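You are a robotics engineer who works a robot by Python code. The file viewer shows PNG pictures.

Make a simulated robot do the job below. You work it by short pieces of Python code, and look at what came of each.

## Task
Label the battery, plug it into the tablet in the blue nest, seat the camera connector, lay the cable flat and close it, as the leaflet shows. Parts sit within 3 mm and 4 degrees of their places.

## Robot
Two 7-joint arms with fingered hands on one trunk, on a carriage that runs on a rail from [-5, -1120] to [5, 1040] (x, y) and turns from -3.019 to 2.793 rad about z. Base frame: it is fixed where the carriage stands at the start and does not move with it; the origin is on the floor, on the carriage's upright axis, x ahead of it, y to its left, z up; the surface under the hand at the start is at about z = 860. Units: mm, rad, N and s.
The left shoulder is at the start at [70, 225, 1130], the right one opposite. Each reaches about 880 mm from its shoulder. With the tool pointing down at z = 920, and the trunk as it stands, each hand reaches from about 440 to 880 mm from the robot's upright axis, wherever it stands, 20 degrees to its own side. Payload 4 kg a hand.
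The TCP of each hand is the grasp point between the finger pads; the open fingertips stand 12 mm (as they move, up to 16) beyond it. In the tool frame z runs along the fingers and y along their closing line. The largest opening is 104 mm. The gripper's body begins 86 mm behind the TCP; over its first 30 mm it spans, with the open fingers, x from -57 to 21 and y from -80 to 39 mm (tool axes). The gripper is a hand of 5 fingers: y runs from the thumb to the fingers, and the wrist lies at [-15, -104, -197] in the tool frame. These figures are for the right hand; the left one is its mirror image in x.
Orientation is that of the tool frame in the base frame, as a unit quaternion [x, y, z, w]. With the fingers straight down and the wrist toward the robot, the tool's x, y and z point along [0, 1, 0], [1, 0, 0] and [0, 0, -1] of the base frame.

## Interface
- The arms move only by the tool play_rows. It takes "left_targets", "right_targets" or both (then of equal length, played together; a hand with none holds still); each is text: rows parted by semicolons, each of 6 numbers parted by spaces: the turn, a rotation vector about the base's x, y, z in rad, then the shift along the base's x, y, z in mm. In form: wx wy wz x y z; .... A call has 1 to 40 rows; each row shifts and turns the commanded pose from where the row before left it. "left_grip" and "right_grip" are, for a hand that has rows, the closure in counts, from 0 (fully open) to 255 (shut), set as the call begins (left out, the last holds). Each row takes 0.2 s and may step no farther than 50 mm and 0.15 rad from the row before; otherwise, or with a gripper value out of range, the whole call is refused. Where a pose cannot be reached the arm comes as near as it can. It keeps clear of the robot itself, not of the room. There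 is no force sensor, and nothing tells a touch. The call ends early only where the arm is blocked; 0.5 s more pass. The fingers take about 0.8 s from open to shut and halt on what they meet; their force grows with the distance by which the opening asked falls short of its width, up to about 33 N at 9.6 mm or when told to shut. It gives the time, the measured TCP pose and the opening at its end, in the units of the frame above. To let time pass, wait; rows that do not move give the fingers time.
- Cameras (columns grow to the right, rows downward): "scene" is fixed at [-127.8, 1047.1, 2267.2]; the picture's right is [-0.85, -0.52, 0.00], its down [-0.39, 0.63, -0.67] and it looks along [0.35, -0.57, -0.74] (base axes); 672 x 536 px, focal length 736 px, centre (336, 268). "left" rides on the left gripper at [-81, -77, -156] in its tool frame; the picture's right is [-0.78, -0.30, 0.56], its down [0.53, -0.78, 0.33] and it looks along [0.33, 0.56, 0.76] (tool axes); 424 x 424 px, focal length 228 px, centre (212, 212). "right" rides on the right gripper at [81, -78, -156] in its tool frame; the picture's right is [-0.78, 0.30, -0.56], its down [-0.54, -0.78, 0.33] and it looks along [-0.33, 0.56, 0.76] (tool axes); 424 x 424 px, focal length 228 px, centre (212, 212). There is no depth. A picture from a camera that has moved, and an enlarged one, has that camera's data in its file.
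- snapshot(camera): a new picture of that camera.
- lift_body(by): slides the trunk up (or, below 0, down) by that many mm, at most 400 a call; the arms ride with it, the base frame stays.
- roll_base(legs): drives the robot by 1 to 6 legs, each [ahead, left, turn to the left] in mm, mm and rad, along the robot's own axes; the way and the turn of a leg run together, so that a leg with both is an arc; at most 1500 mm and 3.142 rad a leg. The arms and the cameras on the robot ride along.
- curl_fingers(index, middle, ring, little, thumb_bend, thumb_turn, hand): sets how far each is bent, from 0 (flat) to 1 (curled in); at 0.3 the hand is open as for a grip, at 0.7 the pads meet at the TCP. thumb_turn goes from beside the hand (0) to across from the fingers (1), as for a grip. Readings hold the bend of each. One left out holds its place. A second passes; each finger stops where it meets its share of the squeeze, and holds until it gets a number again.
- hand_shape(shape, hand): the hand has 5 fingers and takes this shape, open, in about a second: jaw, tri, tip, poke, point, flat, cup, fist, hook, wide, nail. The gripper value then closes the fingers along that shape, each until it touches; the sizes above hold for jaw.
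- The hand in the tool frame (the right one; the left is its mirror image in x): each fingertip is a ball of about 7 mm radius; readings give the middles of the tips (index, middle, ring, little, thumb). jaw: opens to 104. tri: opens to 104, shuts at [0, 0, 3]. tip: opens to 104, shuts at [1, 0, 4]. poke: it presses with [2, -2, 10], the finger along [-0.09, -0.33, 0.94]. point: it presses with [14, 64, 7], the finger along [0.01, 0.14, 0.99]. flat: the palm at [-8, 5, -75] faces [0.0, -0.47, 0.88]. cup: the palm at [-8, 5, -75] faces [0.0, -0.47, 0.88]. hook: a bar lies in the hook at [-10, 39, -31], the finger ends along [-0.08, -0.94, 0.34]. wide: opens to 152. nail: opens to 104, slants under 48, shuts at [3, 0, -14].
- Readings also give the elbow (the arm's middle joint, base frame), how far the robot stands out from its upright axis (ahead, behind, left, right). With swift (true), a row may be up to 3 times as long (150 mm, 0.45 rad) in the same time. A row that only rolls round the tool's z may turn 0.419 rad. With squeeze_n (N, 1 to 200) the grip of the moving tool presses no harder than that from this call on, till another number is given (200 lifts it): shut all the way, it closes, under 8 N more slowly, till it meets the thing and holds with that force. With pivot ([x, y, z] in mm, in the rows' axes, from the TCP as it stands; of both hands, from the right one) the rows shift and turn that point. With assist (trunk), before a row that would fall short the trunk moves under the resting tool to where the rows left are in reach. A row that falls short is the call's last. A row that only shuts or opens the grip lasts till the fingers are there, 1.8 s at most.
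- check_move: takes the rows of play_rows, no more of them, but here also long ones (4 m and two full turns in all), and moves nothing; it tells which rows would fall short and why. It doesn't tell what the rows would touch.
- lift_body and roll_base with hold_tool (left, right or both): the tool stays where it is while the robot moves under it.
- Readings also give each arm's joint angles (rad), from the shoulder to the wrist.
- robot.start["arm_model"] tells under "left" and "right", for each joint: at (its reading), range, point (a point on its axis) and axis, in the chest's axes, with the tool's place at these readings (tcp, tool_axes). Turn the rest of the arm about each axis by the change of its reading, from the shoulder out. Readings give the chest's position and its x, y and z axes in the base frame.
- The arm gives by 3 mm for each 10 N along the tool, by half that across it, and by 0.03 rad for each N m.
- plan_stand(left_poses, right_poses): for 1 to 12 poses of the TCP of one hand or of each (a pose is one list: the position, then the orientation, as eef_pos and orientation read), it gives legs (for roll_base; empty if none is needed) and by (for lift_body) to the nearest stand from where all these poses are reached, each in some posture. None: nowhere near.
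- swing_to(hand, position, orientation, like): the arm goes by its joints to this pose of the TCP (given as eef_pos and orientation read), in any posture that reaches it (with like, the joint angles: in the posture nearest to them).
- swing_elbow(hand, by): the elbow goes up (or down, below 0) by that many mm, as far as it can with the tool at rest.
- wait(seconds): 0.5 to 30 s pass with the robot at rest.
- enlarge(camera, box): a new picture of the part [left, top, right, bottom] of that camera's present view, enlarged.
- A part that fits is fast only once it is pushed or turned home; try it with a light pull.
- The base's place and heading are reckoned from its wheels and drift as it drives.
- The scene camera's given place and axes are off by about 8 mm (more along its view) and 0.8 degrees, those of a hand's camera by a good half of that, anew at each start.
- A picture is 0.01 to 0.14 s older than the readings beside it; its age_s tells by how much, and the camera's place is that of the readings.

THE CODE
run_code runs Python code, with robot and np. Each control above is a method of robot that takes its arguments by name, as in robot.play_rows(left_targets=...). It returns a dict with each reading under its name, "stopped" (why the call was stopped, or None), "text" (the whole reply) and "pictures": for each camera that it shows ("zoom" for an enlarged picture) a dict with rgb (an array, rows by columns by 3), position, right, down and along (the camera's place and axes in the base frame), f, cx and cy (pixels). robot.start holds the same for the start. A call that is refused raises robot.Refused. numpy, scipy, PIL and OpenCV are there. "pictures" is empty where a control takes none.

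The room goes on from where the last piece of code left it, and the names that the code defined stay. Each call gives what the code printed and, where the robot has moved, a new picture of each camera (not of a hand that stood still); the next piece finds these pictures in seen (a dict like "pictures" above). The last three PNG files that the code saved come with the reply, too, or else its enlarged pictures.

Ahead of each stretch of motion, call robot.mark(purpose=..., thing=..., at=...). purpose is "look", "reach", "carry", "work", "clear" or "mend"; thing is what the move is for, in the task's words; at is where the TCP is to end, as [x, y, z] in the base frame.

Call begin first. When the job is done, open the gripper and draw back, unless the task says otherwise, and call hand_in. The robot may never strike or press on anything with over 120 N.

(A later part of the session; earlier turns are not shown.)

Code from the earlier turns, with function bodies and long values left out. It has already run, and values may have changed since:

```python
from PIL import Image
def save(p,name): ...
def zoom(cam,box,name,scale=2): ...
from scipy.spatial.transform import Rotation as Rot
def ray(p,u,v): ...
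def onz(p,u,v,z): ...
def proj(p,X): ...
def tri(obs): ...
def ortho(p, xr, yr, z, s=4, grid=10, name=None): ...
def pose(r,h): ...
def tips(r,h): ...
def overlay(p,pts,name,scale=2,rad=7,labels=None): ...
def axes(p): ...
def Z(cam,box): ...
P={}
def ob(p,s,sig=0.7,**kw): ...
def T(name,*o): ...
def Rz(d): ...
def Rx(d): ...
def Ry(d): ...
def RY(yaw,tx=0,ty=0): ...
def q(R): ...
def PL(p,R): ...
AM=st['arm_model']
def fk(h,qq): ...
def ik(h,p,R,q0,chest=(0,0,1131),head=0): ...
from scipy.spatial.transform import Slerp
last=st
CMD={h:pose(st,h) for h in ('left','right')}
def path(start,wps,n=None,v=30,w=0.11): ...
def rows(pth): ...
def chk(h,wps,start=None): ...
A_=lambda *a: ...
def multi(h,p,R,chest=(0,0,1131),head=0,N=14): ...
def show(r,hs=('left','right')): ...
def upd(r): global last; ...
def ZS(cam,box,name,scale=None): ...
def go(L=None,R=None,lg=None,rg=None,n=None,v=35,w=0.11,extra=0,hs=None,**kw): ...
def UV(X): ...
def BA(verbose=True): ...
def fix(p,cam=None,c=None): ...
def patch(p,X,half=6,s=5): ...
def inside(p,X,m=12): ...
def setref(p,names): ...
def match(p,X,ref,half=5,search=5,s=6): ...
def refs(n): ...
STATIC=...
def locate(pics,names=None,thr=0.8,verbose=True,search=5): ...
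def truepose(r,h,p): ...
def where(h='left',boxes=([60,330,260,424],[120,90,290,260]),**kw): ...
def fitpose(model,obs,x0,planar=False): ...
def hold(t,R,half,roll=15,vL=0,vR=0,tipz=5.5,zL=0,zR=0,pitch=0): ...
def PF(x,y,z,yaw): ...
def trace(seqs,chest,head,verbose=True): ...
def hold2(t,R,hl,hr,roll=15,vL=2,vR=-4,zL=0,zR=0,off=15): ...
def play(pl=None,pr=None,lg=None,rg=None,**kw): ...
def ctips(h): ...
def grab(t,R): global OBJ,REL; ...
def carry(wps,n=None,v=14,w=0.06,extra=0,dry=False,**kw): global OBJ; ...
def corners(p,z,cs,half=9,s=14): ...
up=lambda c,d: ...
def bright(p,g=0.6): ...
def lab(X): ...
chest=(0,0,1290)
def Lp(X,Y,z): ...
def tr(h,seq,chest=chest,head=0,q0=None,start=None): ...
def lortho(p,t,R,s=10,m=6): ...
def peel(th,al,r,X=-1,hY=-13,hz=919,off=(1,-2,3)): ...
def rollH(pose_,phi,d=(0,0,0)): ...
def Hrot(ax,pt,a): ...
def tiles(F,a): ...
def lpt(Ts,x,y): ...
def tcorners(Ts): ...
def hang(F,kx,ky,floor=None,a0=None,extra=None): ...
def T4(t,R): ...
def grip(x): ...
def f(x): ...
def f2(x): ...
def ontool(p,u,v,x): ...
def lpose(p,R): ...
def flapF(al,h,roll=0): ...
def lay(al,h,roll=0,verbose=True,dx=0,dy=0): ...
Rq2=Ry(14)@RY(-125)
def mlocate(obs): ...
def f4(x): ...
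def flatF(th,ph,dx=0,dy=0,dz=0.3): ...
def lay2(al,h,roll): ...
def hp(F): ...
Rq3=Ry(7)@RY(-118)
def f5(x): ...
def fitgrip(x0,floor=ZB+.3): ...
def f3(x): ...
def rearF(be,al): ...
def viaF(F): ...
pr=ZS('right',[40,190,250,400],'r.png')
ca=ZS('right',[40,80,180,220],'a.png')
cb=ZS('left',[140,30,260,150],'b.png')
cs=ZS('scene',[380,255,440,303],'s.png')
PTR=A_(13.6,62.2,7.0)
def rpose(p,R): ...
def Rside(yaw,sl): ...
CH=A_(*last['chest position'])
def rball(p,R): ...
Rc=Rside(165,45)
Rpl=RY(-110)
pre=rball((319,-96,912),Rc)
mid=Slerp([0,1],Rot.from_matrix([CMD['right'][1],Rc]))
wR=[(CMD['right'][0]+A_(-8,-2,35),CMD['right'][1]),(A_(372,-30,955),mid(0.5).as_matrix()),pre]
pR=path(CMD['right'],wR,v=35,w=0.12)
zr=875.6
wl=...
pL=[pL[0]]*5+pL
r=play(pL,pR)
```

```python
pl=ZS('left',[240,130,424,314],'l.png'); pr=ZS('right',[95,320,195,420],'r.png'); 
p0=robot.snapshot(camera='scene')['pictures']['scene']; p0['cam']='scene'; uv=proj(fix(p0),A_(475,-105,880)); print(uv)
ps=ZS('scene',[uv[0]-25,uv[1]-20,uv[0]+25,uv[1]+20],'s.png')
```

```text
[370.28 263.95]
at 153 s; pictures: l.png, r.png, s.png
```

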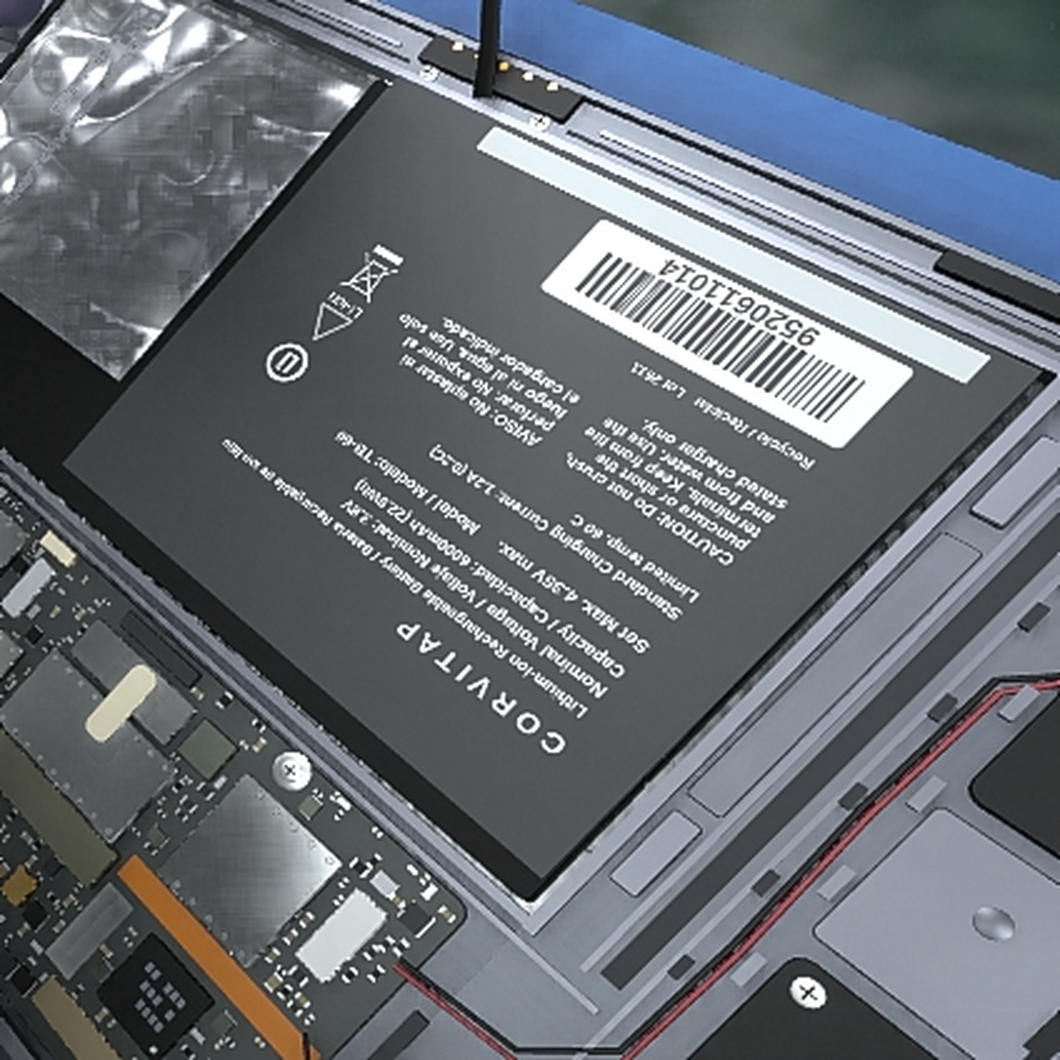

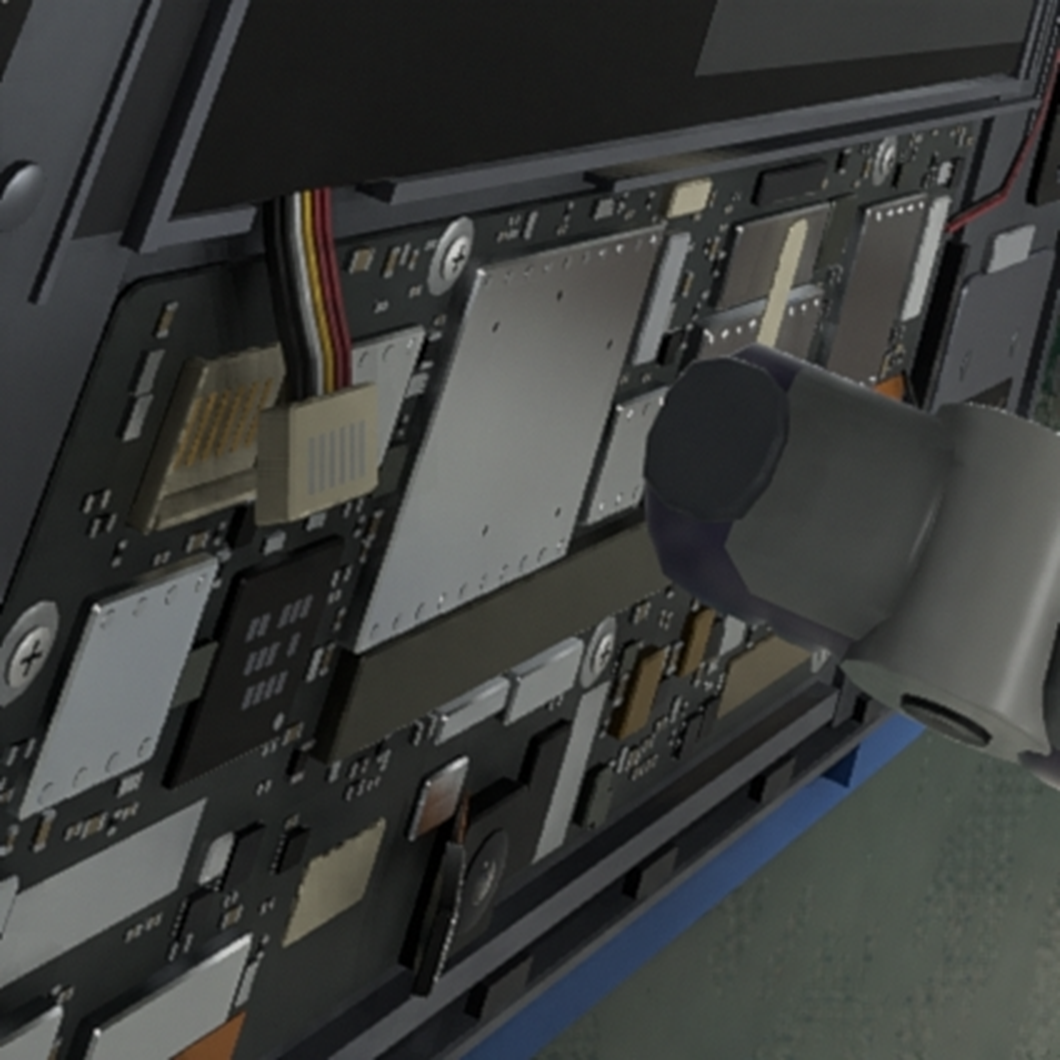

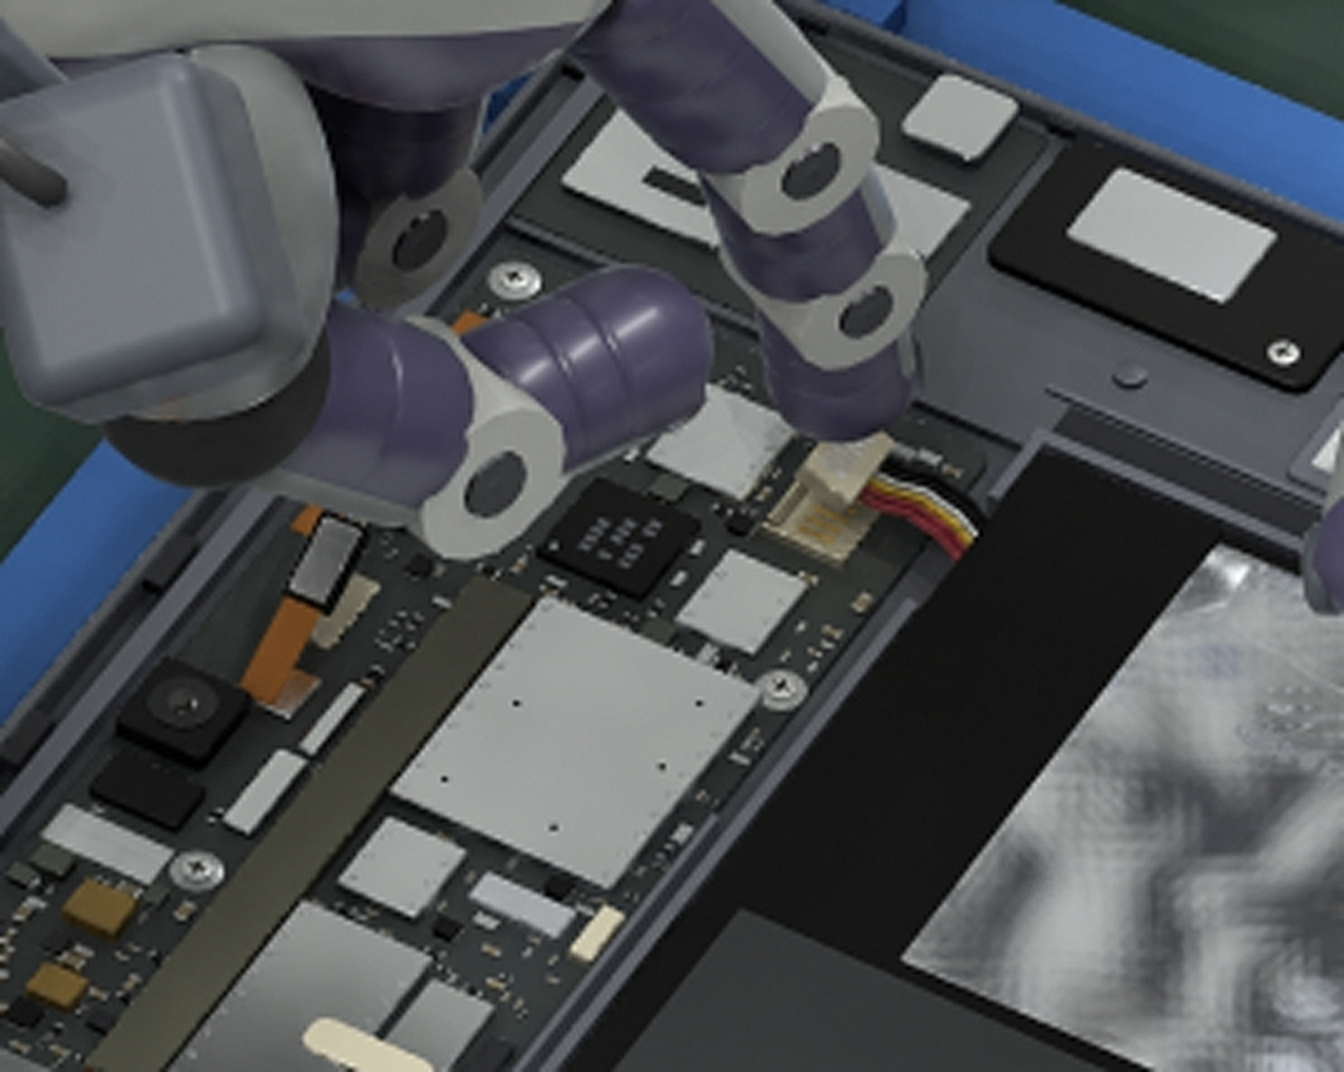

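```python
for n in STATIC:
    if n in P and inside(fix(pr),P[n]): print('r',n,P[n].round(1),(proj(fix(pr),P[n])*2.5).round())
for n in STATIC:
    if n in P and inside(fix(ps),P[n]): print('s',n,P[n].round(1),(proj(fix(ps),P[n])*2).round())
```

```text
r ndotFL [508.4  76.1 872.4] [975. 492.]
r scrF [458.4 -95.9 876.3] [438. 228.]
r scrG [459.   -9.8 876.3] [872. 142.]
r scrFL [508.1  13.  876.3] [811. 627.]
r scrM [494.7 -46.9 876.4] [587. 628.]
r scrK [511.2  56.3 878.1] [956. 569.]
r dimple1 [504.2  33.2 877.5] [901. 544.]
r dimple2 [484.2  33.4 877.6] [953. 349.]
r dimple3 [484.3  51.3 877.6] [1002.  327.]
s scrD [ 437.  -157.7  878.8] [1286.  349.]
s scrE [ 475.2 -130.8  876.4] [807. 393.]
s scrF [458.4 -95.9 876.3] [783. 686.]
s scrFR [ 507.2 -130.1  876.3] [517. 277.]
s scrM [494.7 -46.9 876.4] [198. 866.]
s disc [ 480.1 -143.9  878.7] [829. 275.]
at 153 s; pictures: none, as the robot has not moved
```

```python
mlocate([(pr,2.5,{'scrF':(456,258),'scrG':(887,160),'scrM':(604,653),'scrE':(31,655)})])
def sc(u,v): return (ps,2,u+2,v-3)
T('plug near-left top',(pr,2.5,377,386),sc(843,482)) 
T('plug far-left top',(pr,2.5,378,488),sc(801,466))
T('plug near-right top',(pr,2.5,287,404),sc(893,441))
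T('socket far-left',(pr,2.5,262,500),sc(763,528)); T('socket near-left',(pr,2.5,283,346),sc(840,563))
T('con tip',(pr,2.5,430,992),sc(345,520)); T('con base',(pr,2.5,462,845),sc(307,600)); T('consock1',(pr,2.5,386,818),sc(330,645)); T('consock2',(pr,2.5,284,946),sc(356,575))
T('flex base',(pr,2.5,466,790),sc(258,700))
T('ltip',(pr,2.5,725,500),sc(840,375))
print(ctips('left')[0],tips(last,'left')[0],proj(fix(pr),ctips('left')[0])*2.5,proj(fix(ps),ctips('left')[0])*2)
for uv in [(325,447),(215,425)]:
    for z in (878,885,886): print(uv,z,onz(fix(pr),uv[0]/2.5,uv[1]/2.5,z))
```

```text
[-0.04 -0.13  0.15] [-0.74 -1.75  0.71] [-0.7 -0.9  0.3  0.5 -0.1 -0.   0.4  0.3 -0.1 -0.4  0.4 -0.5 -1.2  0.5]
plug near-left top [ 462.13 -115.58  884.37] [0.83 0.83]
plug far-left top [ 466.84 -114.46  885.82] [0.06 0.06]
plug near-right top [ 461.66 -124.01  883.18] [0.34 0.34]
socket far-left [ 470.15 -112.86  877.14] [0.33 0.33]
socket near-left [ 461.86 -113.8   875.57] [0.03 0.03]
con tip [501.64 -85.82 886.49] [0.84 0.84]
con base [499.14 -76.9  882.57] [1.18 1.18]
consock1 [498.11 -78.48 876.37] [0.24 0.24]
consock2 [501.78 -88.52 876.14] [0.81 0.81]
flex base [499.49 -67.71 877.31] [0.72 0.72]
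ltip [ 461.19 -109.61  906.6 ] [0.58 0.58]
[ 461.22 -108.44  909.6 ] [ 462.03 -109.82  908.27] [773.25 502.64] [832.48 353.41]
(325, 447) 878 [ 467.94 -108.45  878.  ]
(325, 447) 885 [ 463.54 -121.32  885.  ]
(325, 447) 886 [ 462.91 -123.16  886.  ]
(215, 425) 878 [ 464.28 -122.7   878.  ]
(215, 425) 885 [ 460.15 -134.48  885.  ]
(215, 425) 886 [ 459.56 -136.17  886.  ]
at 153 s; pictures: none, as the robot has not moved
```

```python
wl=[lpose((462.5,-118.5,891),Rpl)+(10,),lpose((465.8,-118.5,880),Rpl)+(5,),lpose((466.6,-118.5,872.5),Rpl)+(3,)]
robot.mark(purpose='work',thing='battery plug',at=list(map(float,wl[-1][0])))
r=go(L=wl,extra=1); print(r['chest axes'])
pr=ZS('right',[95,320,195,420],'r.png'); ps=ZS('scene',[uv[0]*0+370-25,264-20,370+25,264+20],'s.png')
```

```text
rows 10
t 155.1 stopped None
left [500.6 -65.8 882.2] err [-0.05 -1.1   2.7 ] [-0.62  0.46 -0.04] gap 0.2 q [1.089, 0.234, -1.463, 1.227, 1.728, -1.054, -1.124] elbow [368.3, 285.2, 1136.2]
   tips [[-13.6, 64.2, -1.6], [10.5, -6.6, -56.3], [24.7, -9.9, -62.6], [37.1, -9.2, -66.9], [-16.8, 31.0, -26.1]] [0.28, 1.0, 1.0, 1.0, 1.0, 0.87]
[[1.0, 0.0, 0.0006], [0.0, 1.0, -0.0004], [-0.0006, 0.0004, 1.0]]
at 155 s; pictures: scene, left, r.png, s.png
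```

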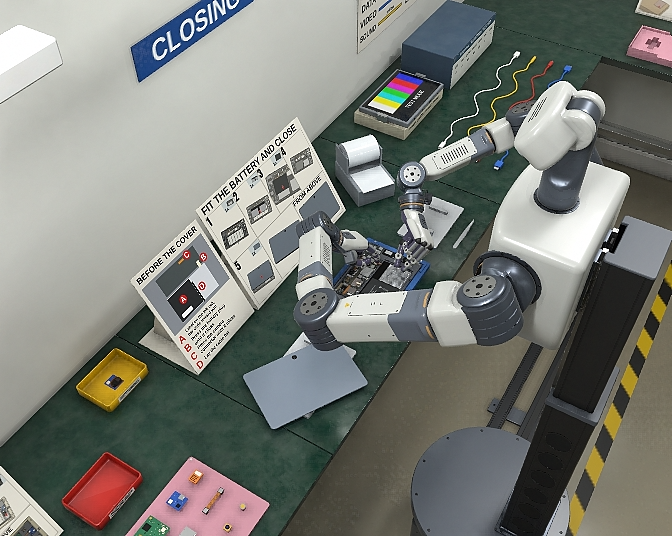

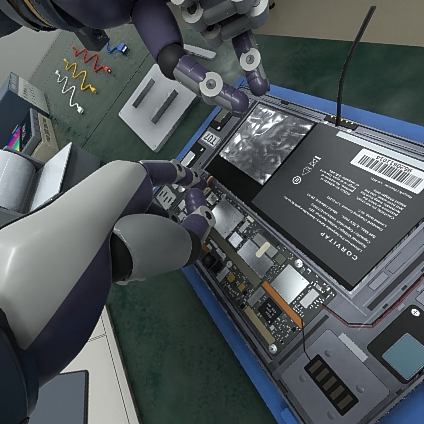

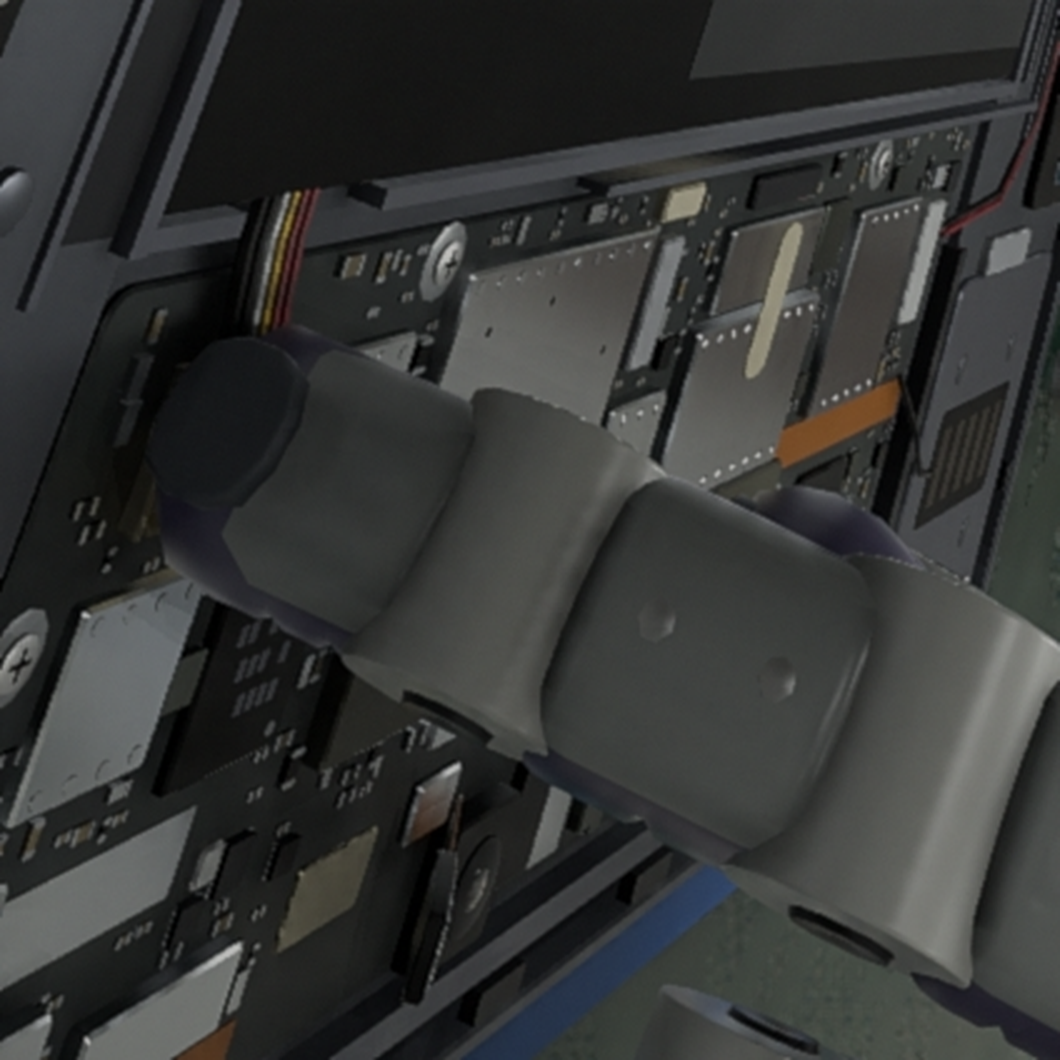

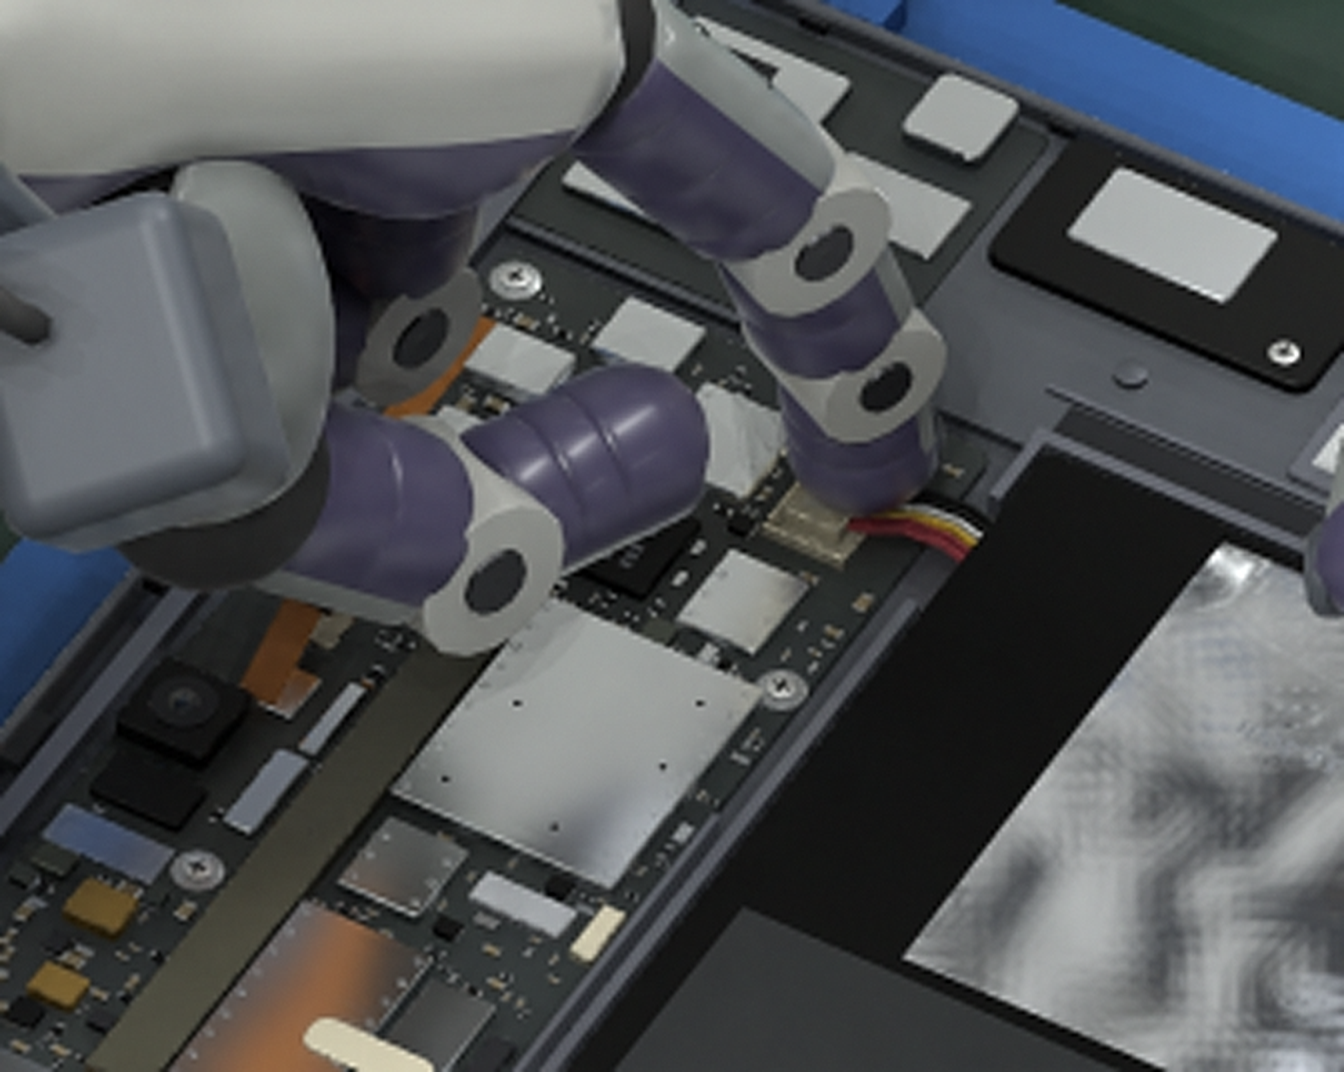

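```python
a=ZS('scene',[368,256,386,270],'a.png')
r=go(L=[lpose((467.6,-117.5,870),Rpl)+(3,)],n=2); print(r['chest axes'])
b=ZS('scene',[368,256,386,270],'b.png')
```

```text
rows 2
t 156.0 stopped None
left [500.1 -65.2 881.4] err [-1.55 -1.5   4.4 ] [-1.07  0.54 -0.28] gap 0.2 q [1.086, 0.234, -1.459, 1.22, 1.735, -1.056, -1.138] elbow [371.3, 283.9, 1136.9]
   tips [[-13.6, 64.2, -1.6], [10.5, -6.6, -56.3], [24.7, -9.9, -62.6], [37.1, -9.2, -66.9], [-16.8, 31.0, -26.1]] [0.28, 1.0, 1.0, 1.0, 1.0, 0.87]
[[1.0, 0.0, 0.0009], [0.0, 1.0, -0.0005], [-0.0009, 0.0005, 1.0]]
at 156 s; pictures: scene, a.png, b.png
```

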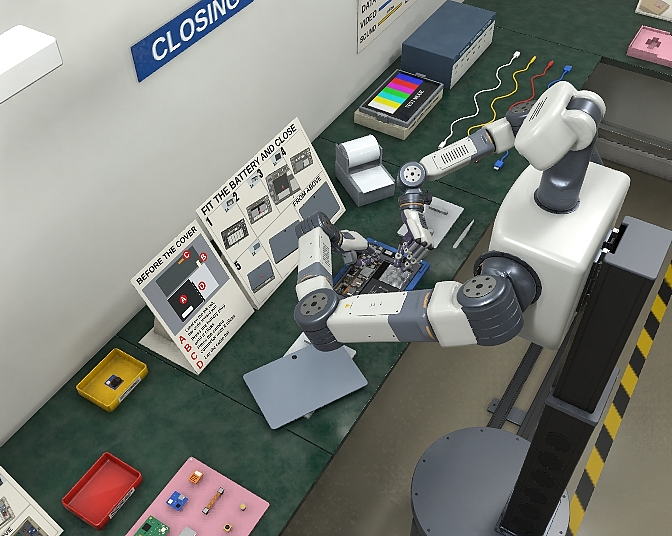

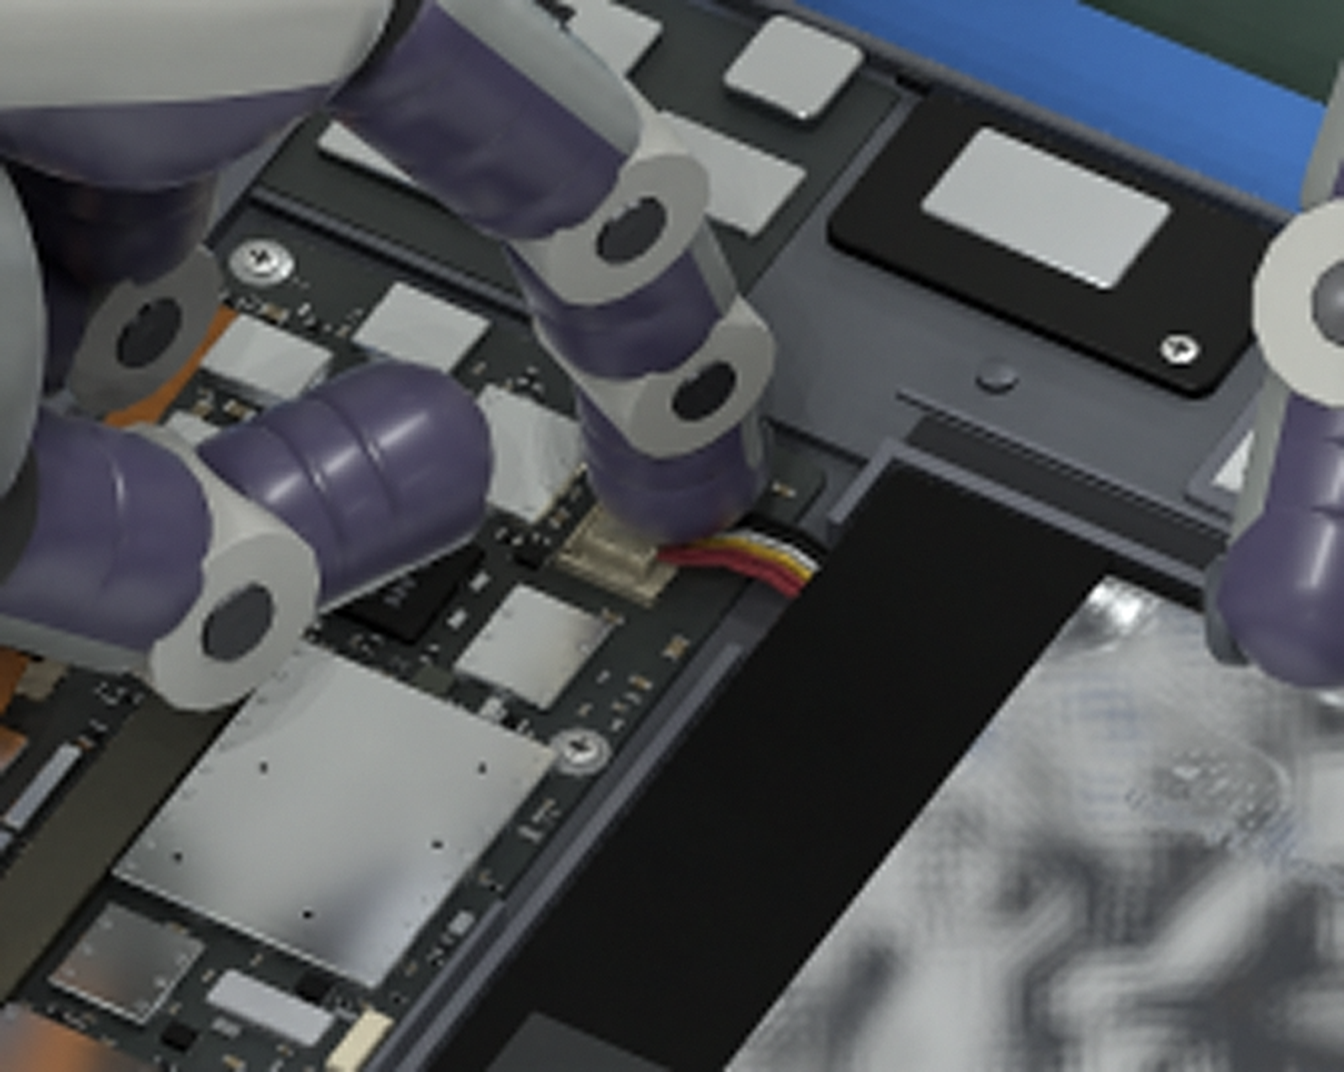

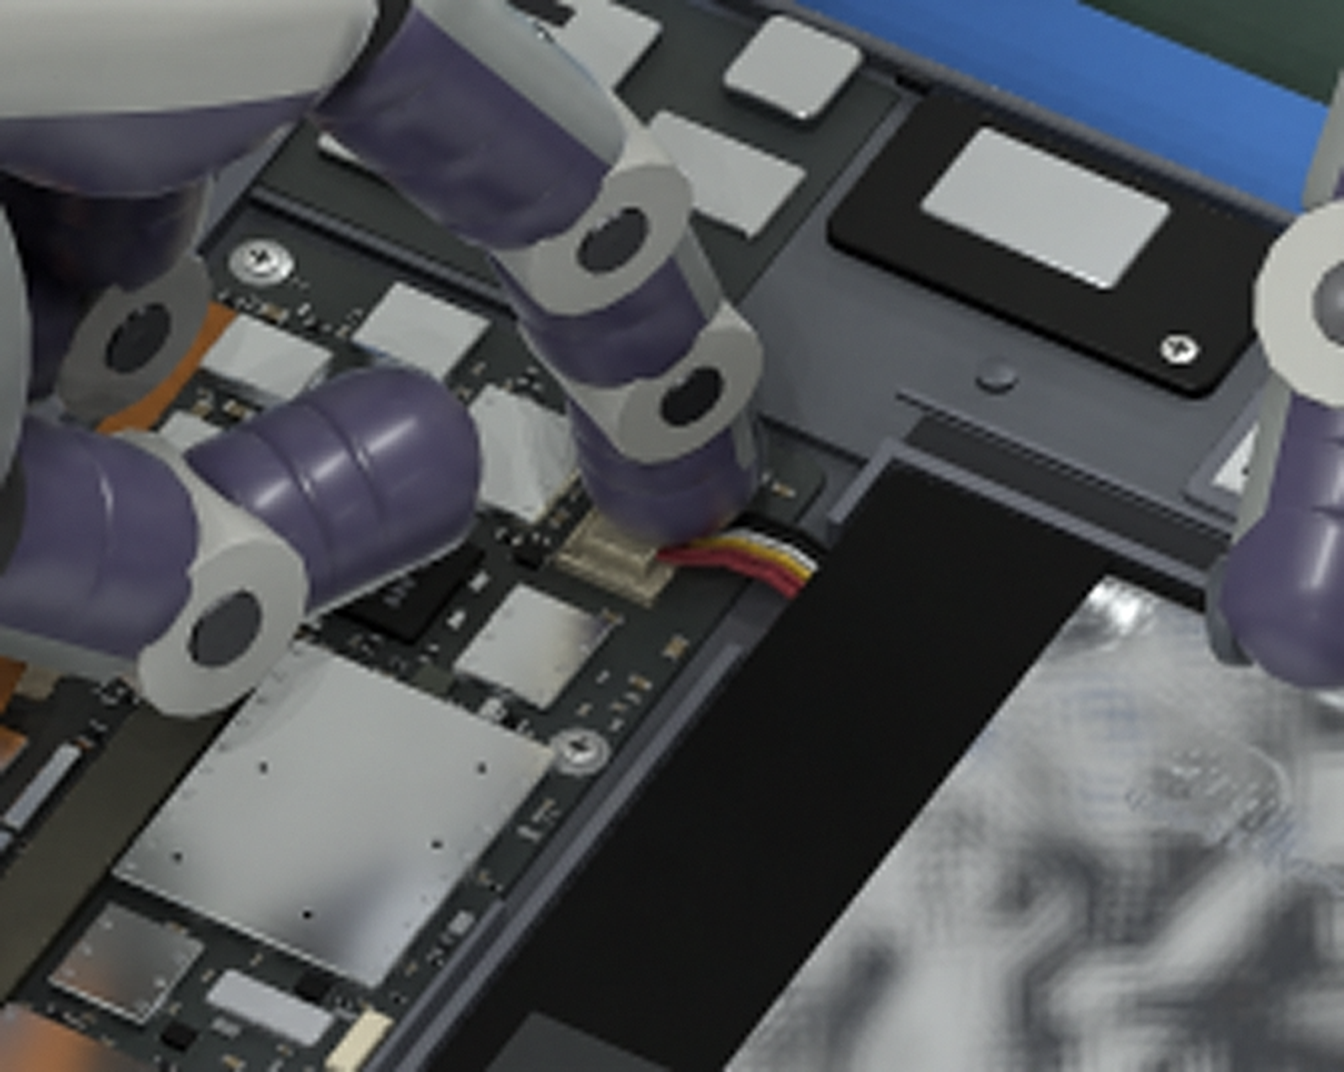

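```python
wl=[lpose((467.6,-117.5,884),Rpl)+(10,),lpose((482,-100,897),Rpl)+(20,),lpose((500,-78,896),Rpl)+(15,)]
robot.mark(purpose='reach',thing='camera connector',at=list(map(float,wl[-1][0])))
r=go(L=wl)
pr=ZS('right',[95,324,195,424],'r.png'); ps=ZS('scene',[370-25,264-20,370+25,264+20],'s.png'); pl=ZS('left',[160,140,260,240],'l.png')
```

```text
rows 7
t 157.7 stopped None
left [535.1 -24.3 902.5] err [ 1.05 -0.1  -0.5 ] [ 0.04  0.23 -0.15] gap 96.2 q [1.138, 0.288, -1.433, 1.178, 1.791, -1.134, -1.211] elbow [373.3, 300.9, 1151.6]
   tips [[-13.4, 63.1, -0.3], [10.5, -6.6, -56.3], [24.7, -9.9, -62.6], [37.1, -9.2, -66.9], [-16.8, 31.0, -26.1]] [0.29, 1.0, 1.0, 1.0, 1.0, 0.87]
at 158 s; pictures: scene, left, r.png, s.png, l.png
```

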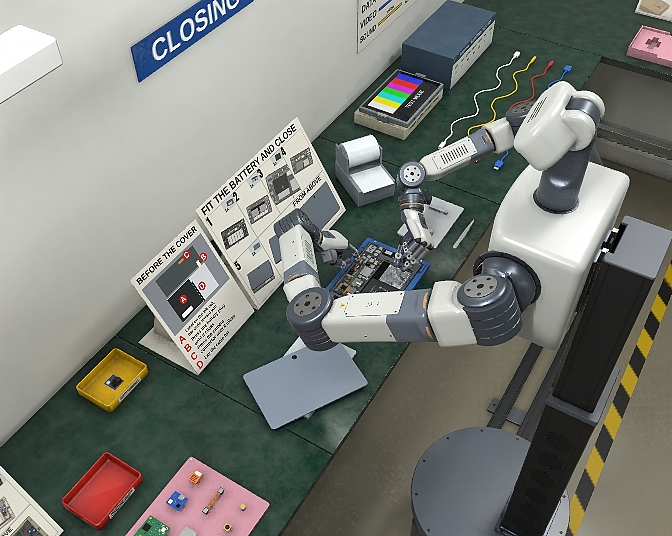

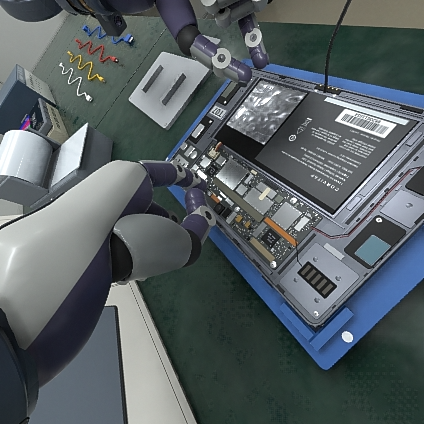

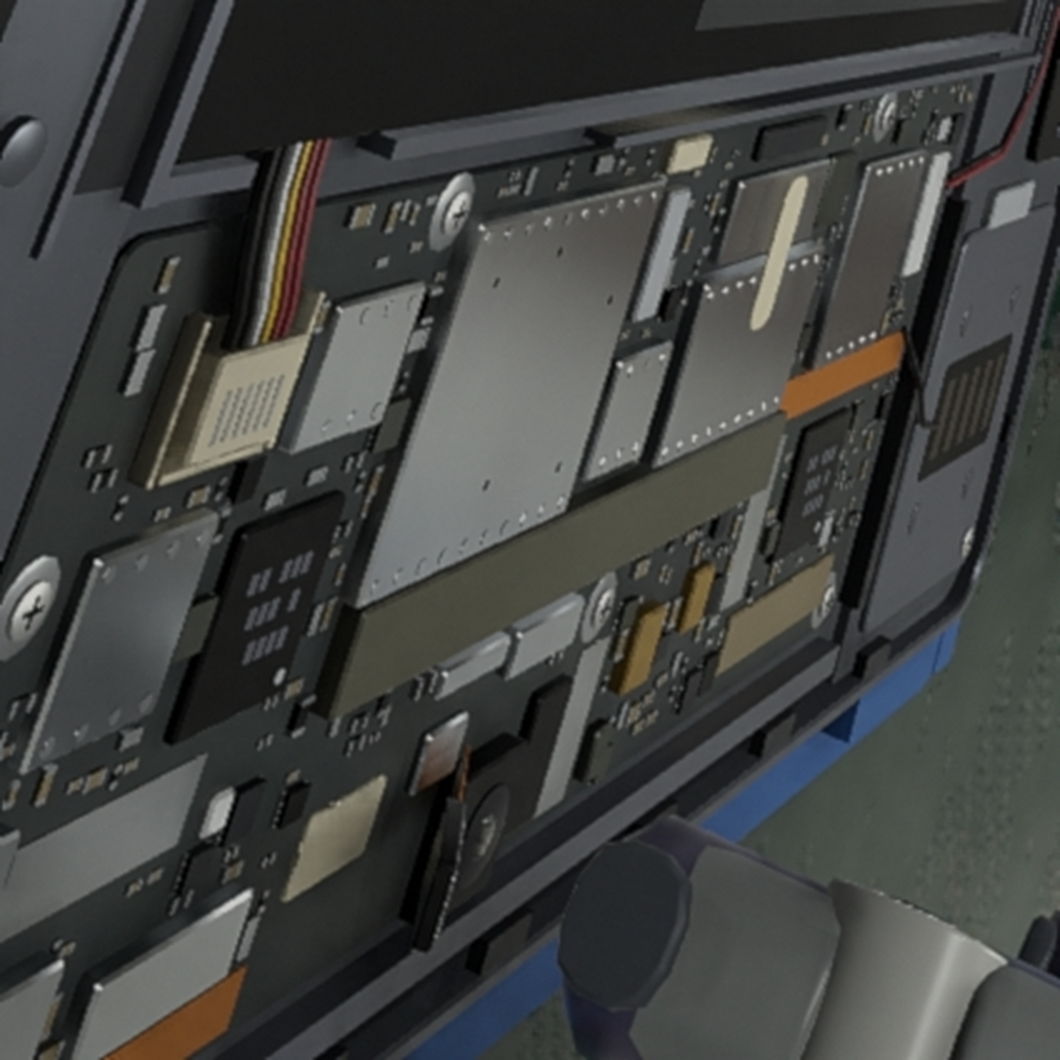

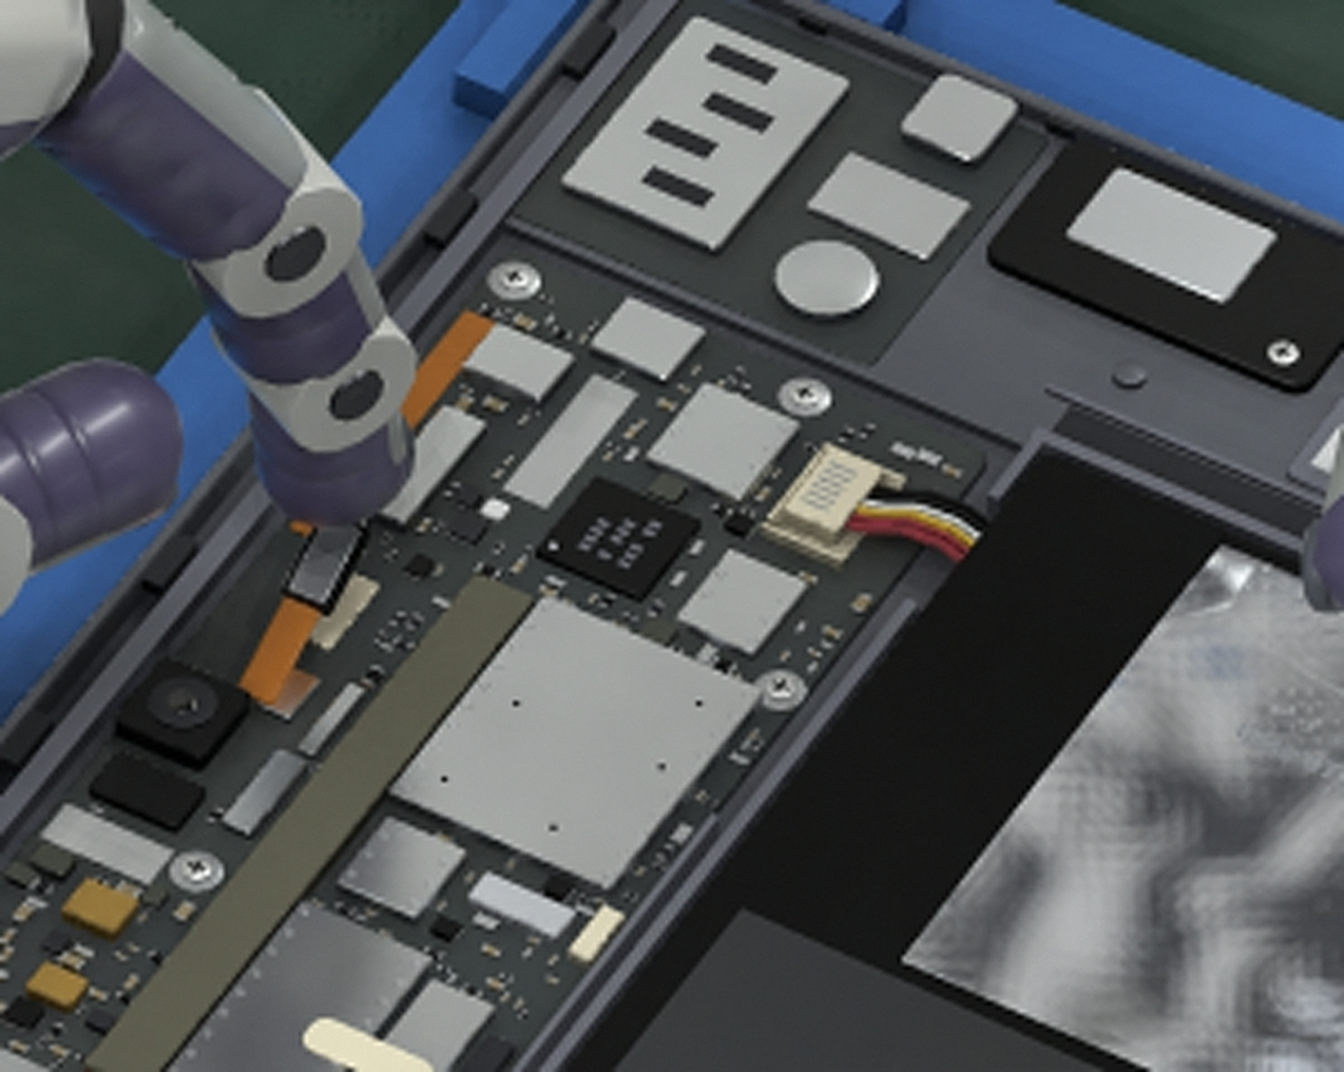

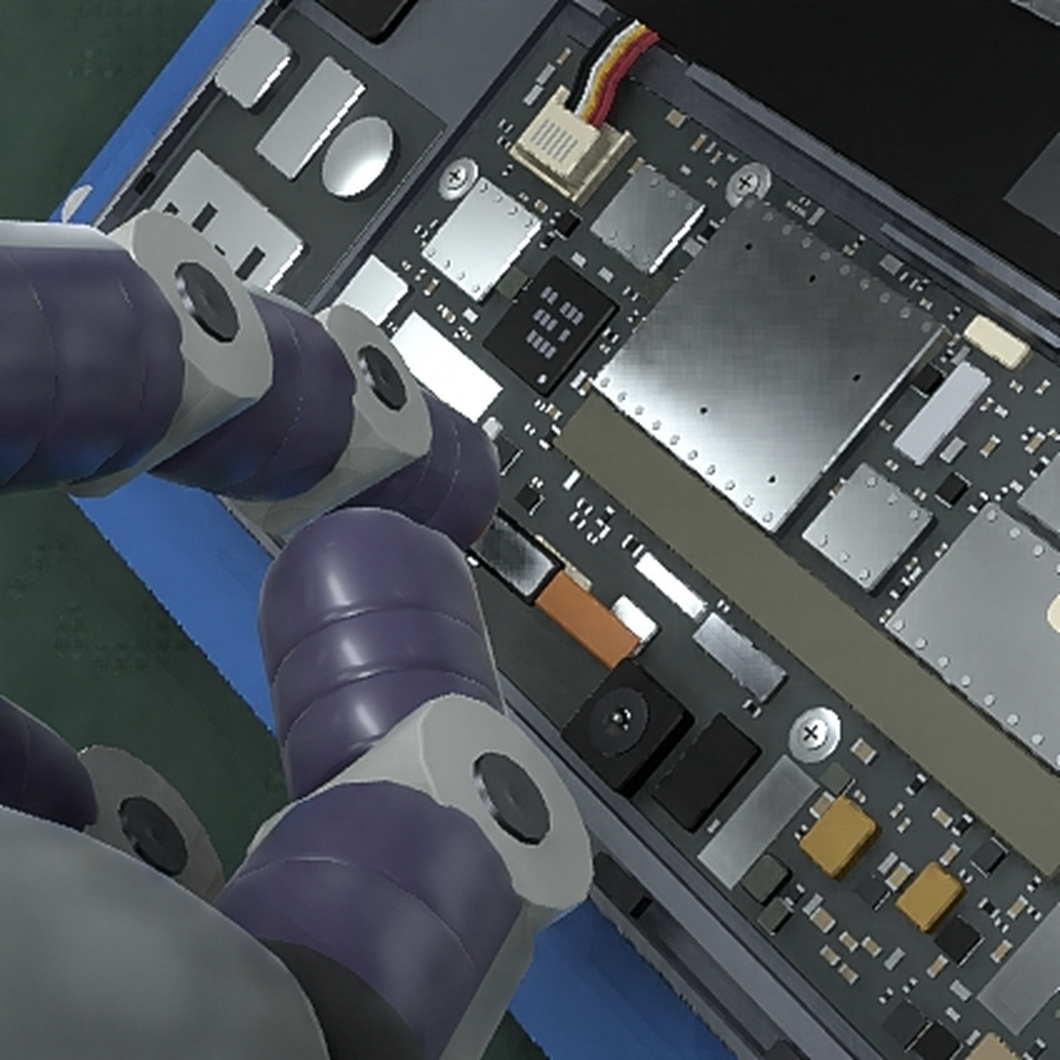

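```python
c=ZS('scene',[368,256,386,270],'c.png')
def crop(p,box,s): 
    im=Image.fromarray(p['rgb']).crop(box); return np.array(im.resize((im.width*s,im.height*s),Image.LANCZOS))
Image.fromarray(np.vstack([crop(b,(260,220,420,320),6),crop(c,(260,220,420,320),6)])).save('c.png')
mlocate([(pl,2.5,{'scrF':(745,183),'scrM':(813,733),'scrE':(455,178),'disc':(356,157)})])
for nm,rr,ll in [('NL',(307,333),(601,131)),('FL',(272,441),(565,175)),('NR',(222,355),(552,98)),('FR',(185,463),(517,141))]:
    T(nm,(pr,2.5,*rr),(pl,2.5,*ll))
T('sockFL',(pr,2.5,277,447),(pl,2.5,577,196));T('sockNL',(pr,2.5,321,291),(pl,2.5,627,131))
T('conbase',(pr,2.5,462,800),(pl,2.5,560,567)); T('conbase2',(pr,2.5,462,830),(pl,2.5,535,597)); T('contipnear',(pr,2.5,440,915),(pl,2.5,500,513))
```

```text
[0.08 0.1  0.14] [ 0.87 -0.3   0.1 ] [ 0.3  0.3 -0.  -0.2  0.1  0.2 -0.3 -0.3  0.2  0.3  0.4  0.6 -0.2  0.1]
NL [ 463.35 -113.89  879.61] [0.83 0.83]
FL [ 469.3  -114.01  879.76] [1.03 1.03]
NR [ 463.3  -123.07  879.58] [0.72 0.72]
FR [ 469.1  -123.18  879.68] [0.77 0.77]
sockFL [ 470.3  -111.58  878.9 ] [1.1 1.1]
sockNL [ 461.61 -111.95  878.51] [0.71 0.71]
conbase [498.89 -76.56 883.52] [0.57 0.57]
conbase2 [501.74 -75.72 884.02] [0.26 0.26]
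contipnear [500.21 -84.33 887.46] [2.29 2.29]
at 158 s; pictures: c.png
```

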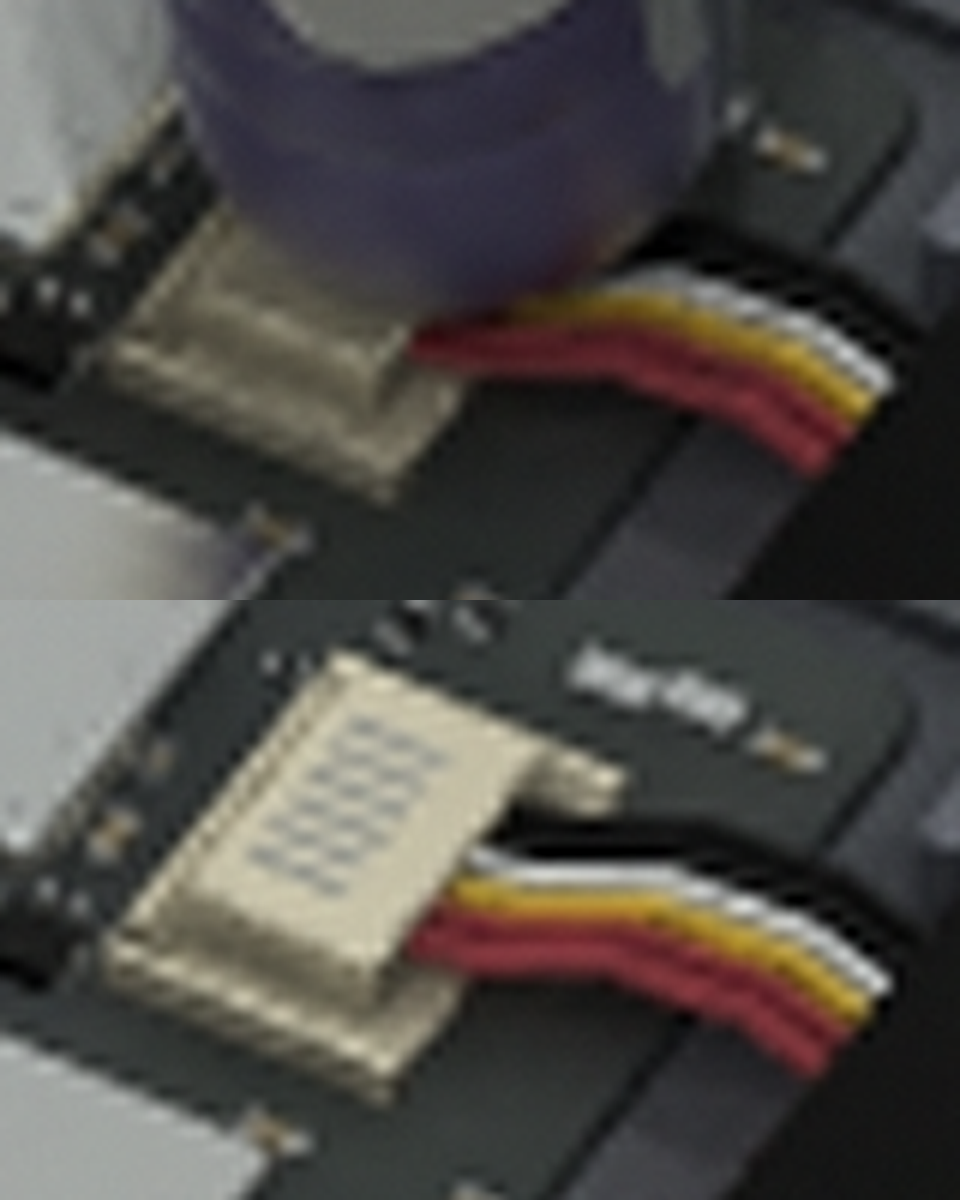

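```python
wl=[lpose((499.8,-78.3,887),Rpl)+(6,),lpose((500,-81.3,879),Rpl)+(4,),lpose((500.8,-81.3,871),Rpl)+(3,)]
robot.mark(purpose='work',thing='camera connector',at=list(map(float,wl[-1][0])))
r=go(L=wl,extra=1); print(r['chest axes'])
pr=ZS('right',[95,354,165,424],'r.png'); b=ZS('scene',[345,252,369,271],'s.png'); pl=ZS('left',[170,160,240,230],'l.png')
```

```text
rows 10
t 159.9 stopped None
left [534.5 -28.5 882.9] err [-0.35 -1.    4.9 ] [-0.86  0.38 -0.15] gap 0.0 q [1.101, 0.258, -1.424, 1.115, 1.792, -1.122, -1.265] elbow [368.2, 292.6, 1140.3]
   tips [[-14.4, 64.6, -1.8], [10.5, -6.6, -56.3], [24.7, -9.9, -62.6], [37.1, -9.2, -66.9], [-16.8, 31.0, -26.1]] [0.28, 1.0, 1.0, 1.0, 1.0, 0.87]
[[1.0, 0.0, 0.0007], [0.0, 1.0, -0.0003], [-0.0007, 0.0003, 1.0]]
at 160 s; pictures: scene, left, r.png, s.png, l.png
```

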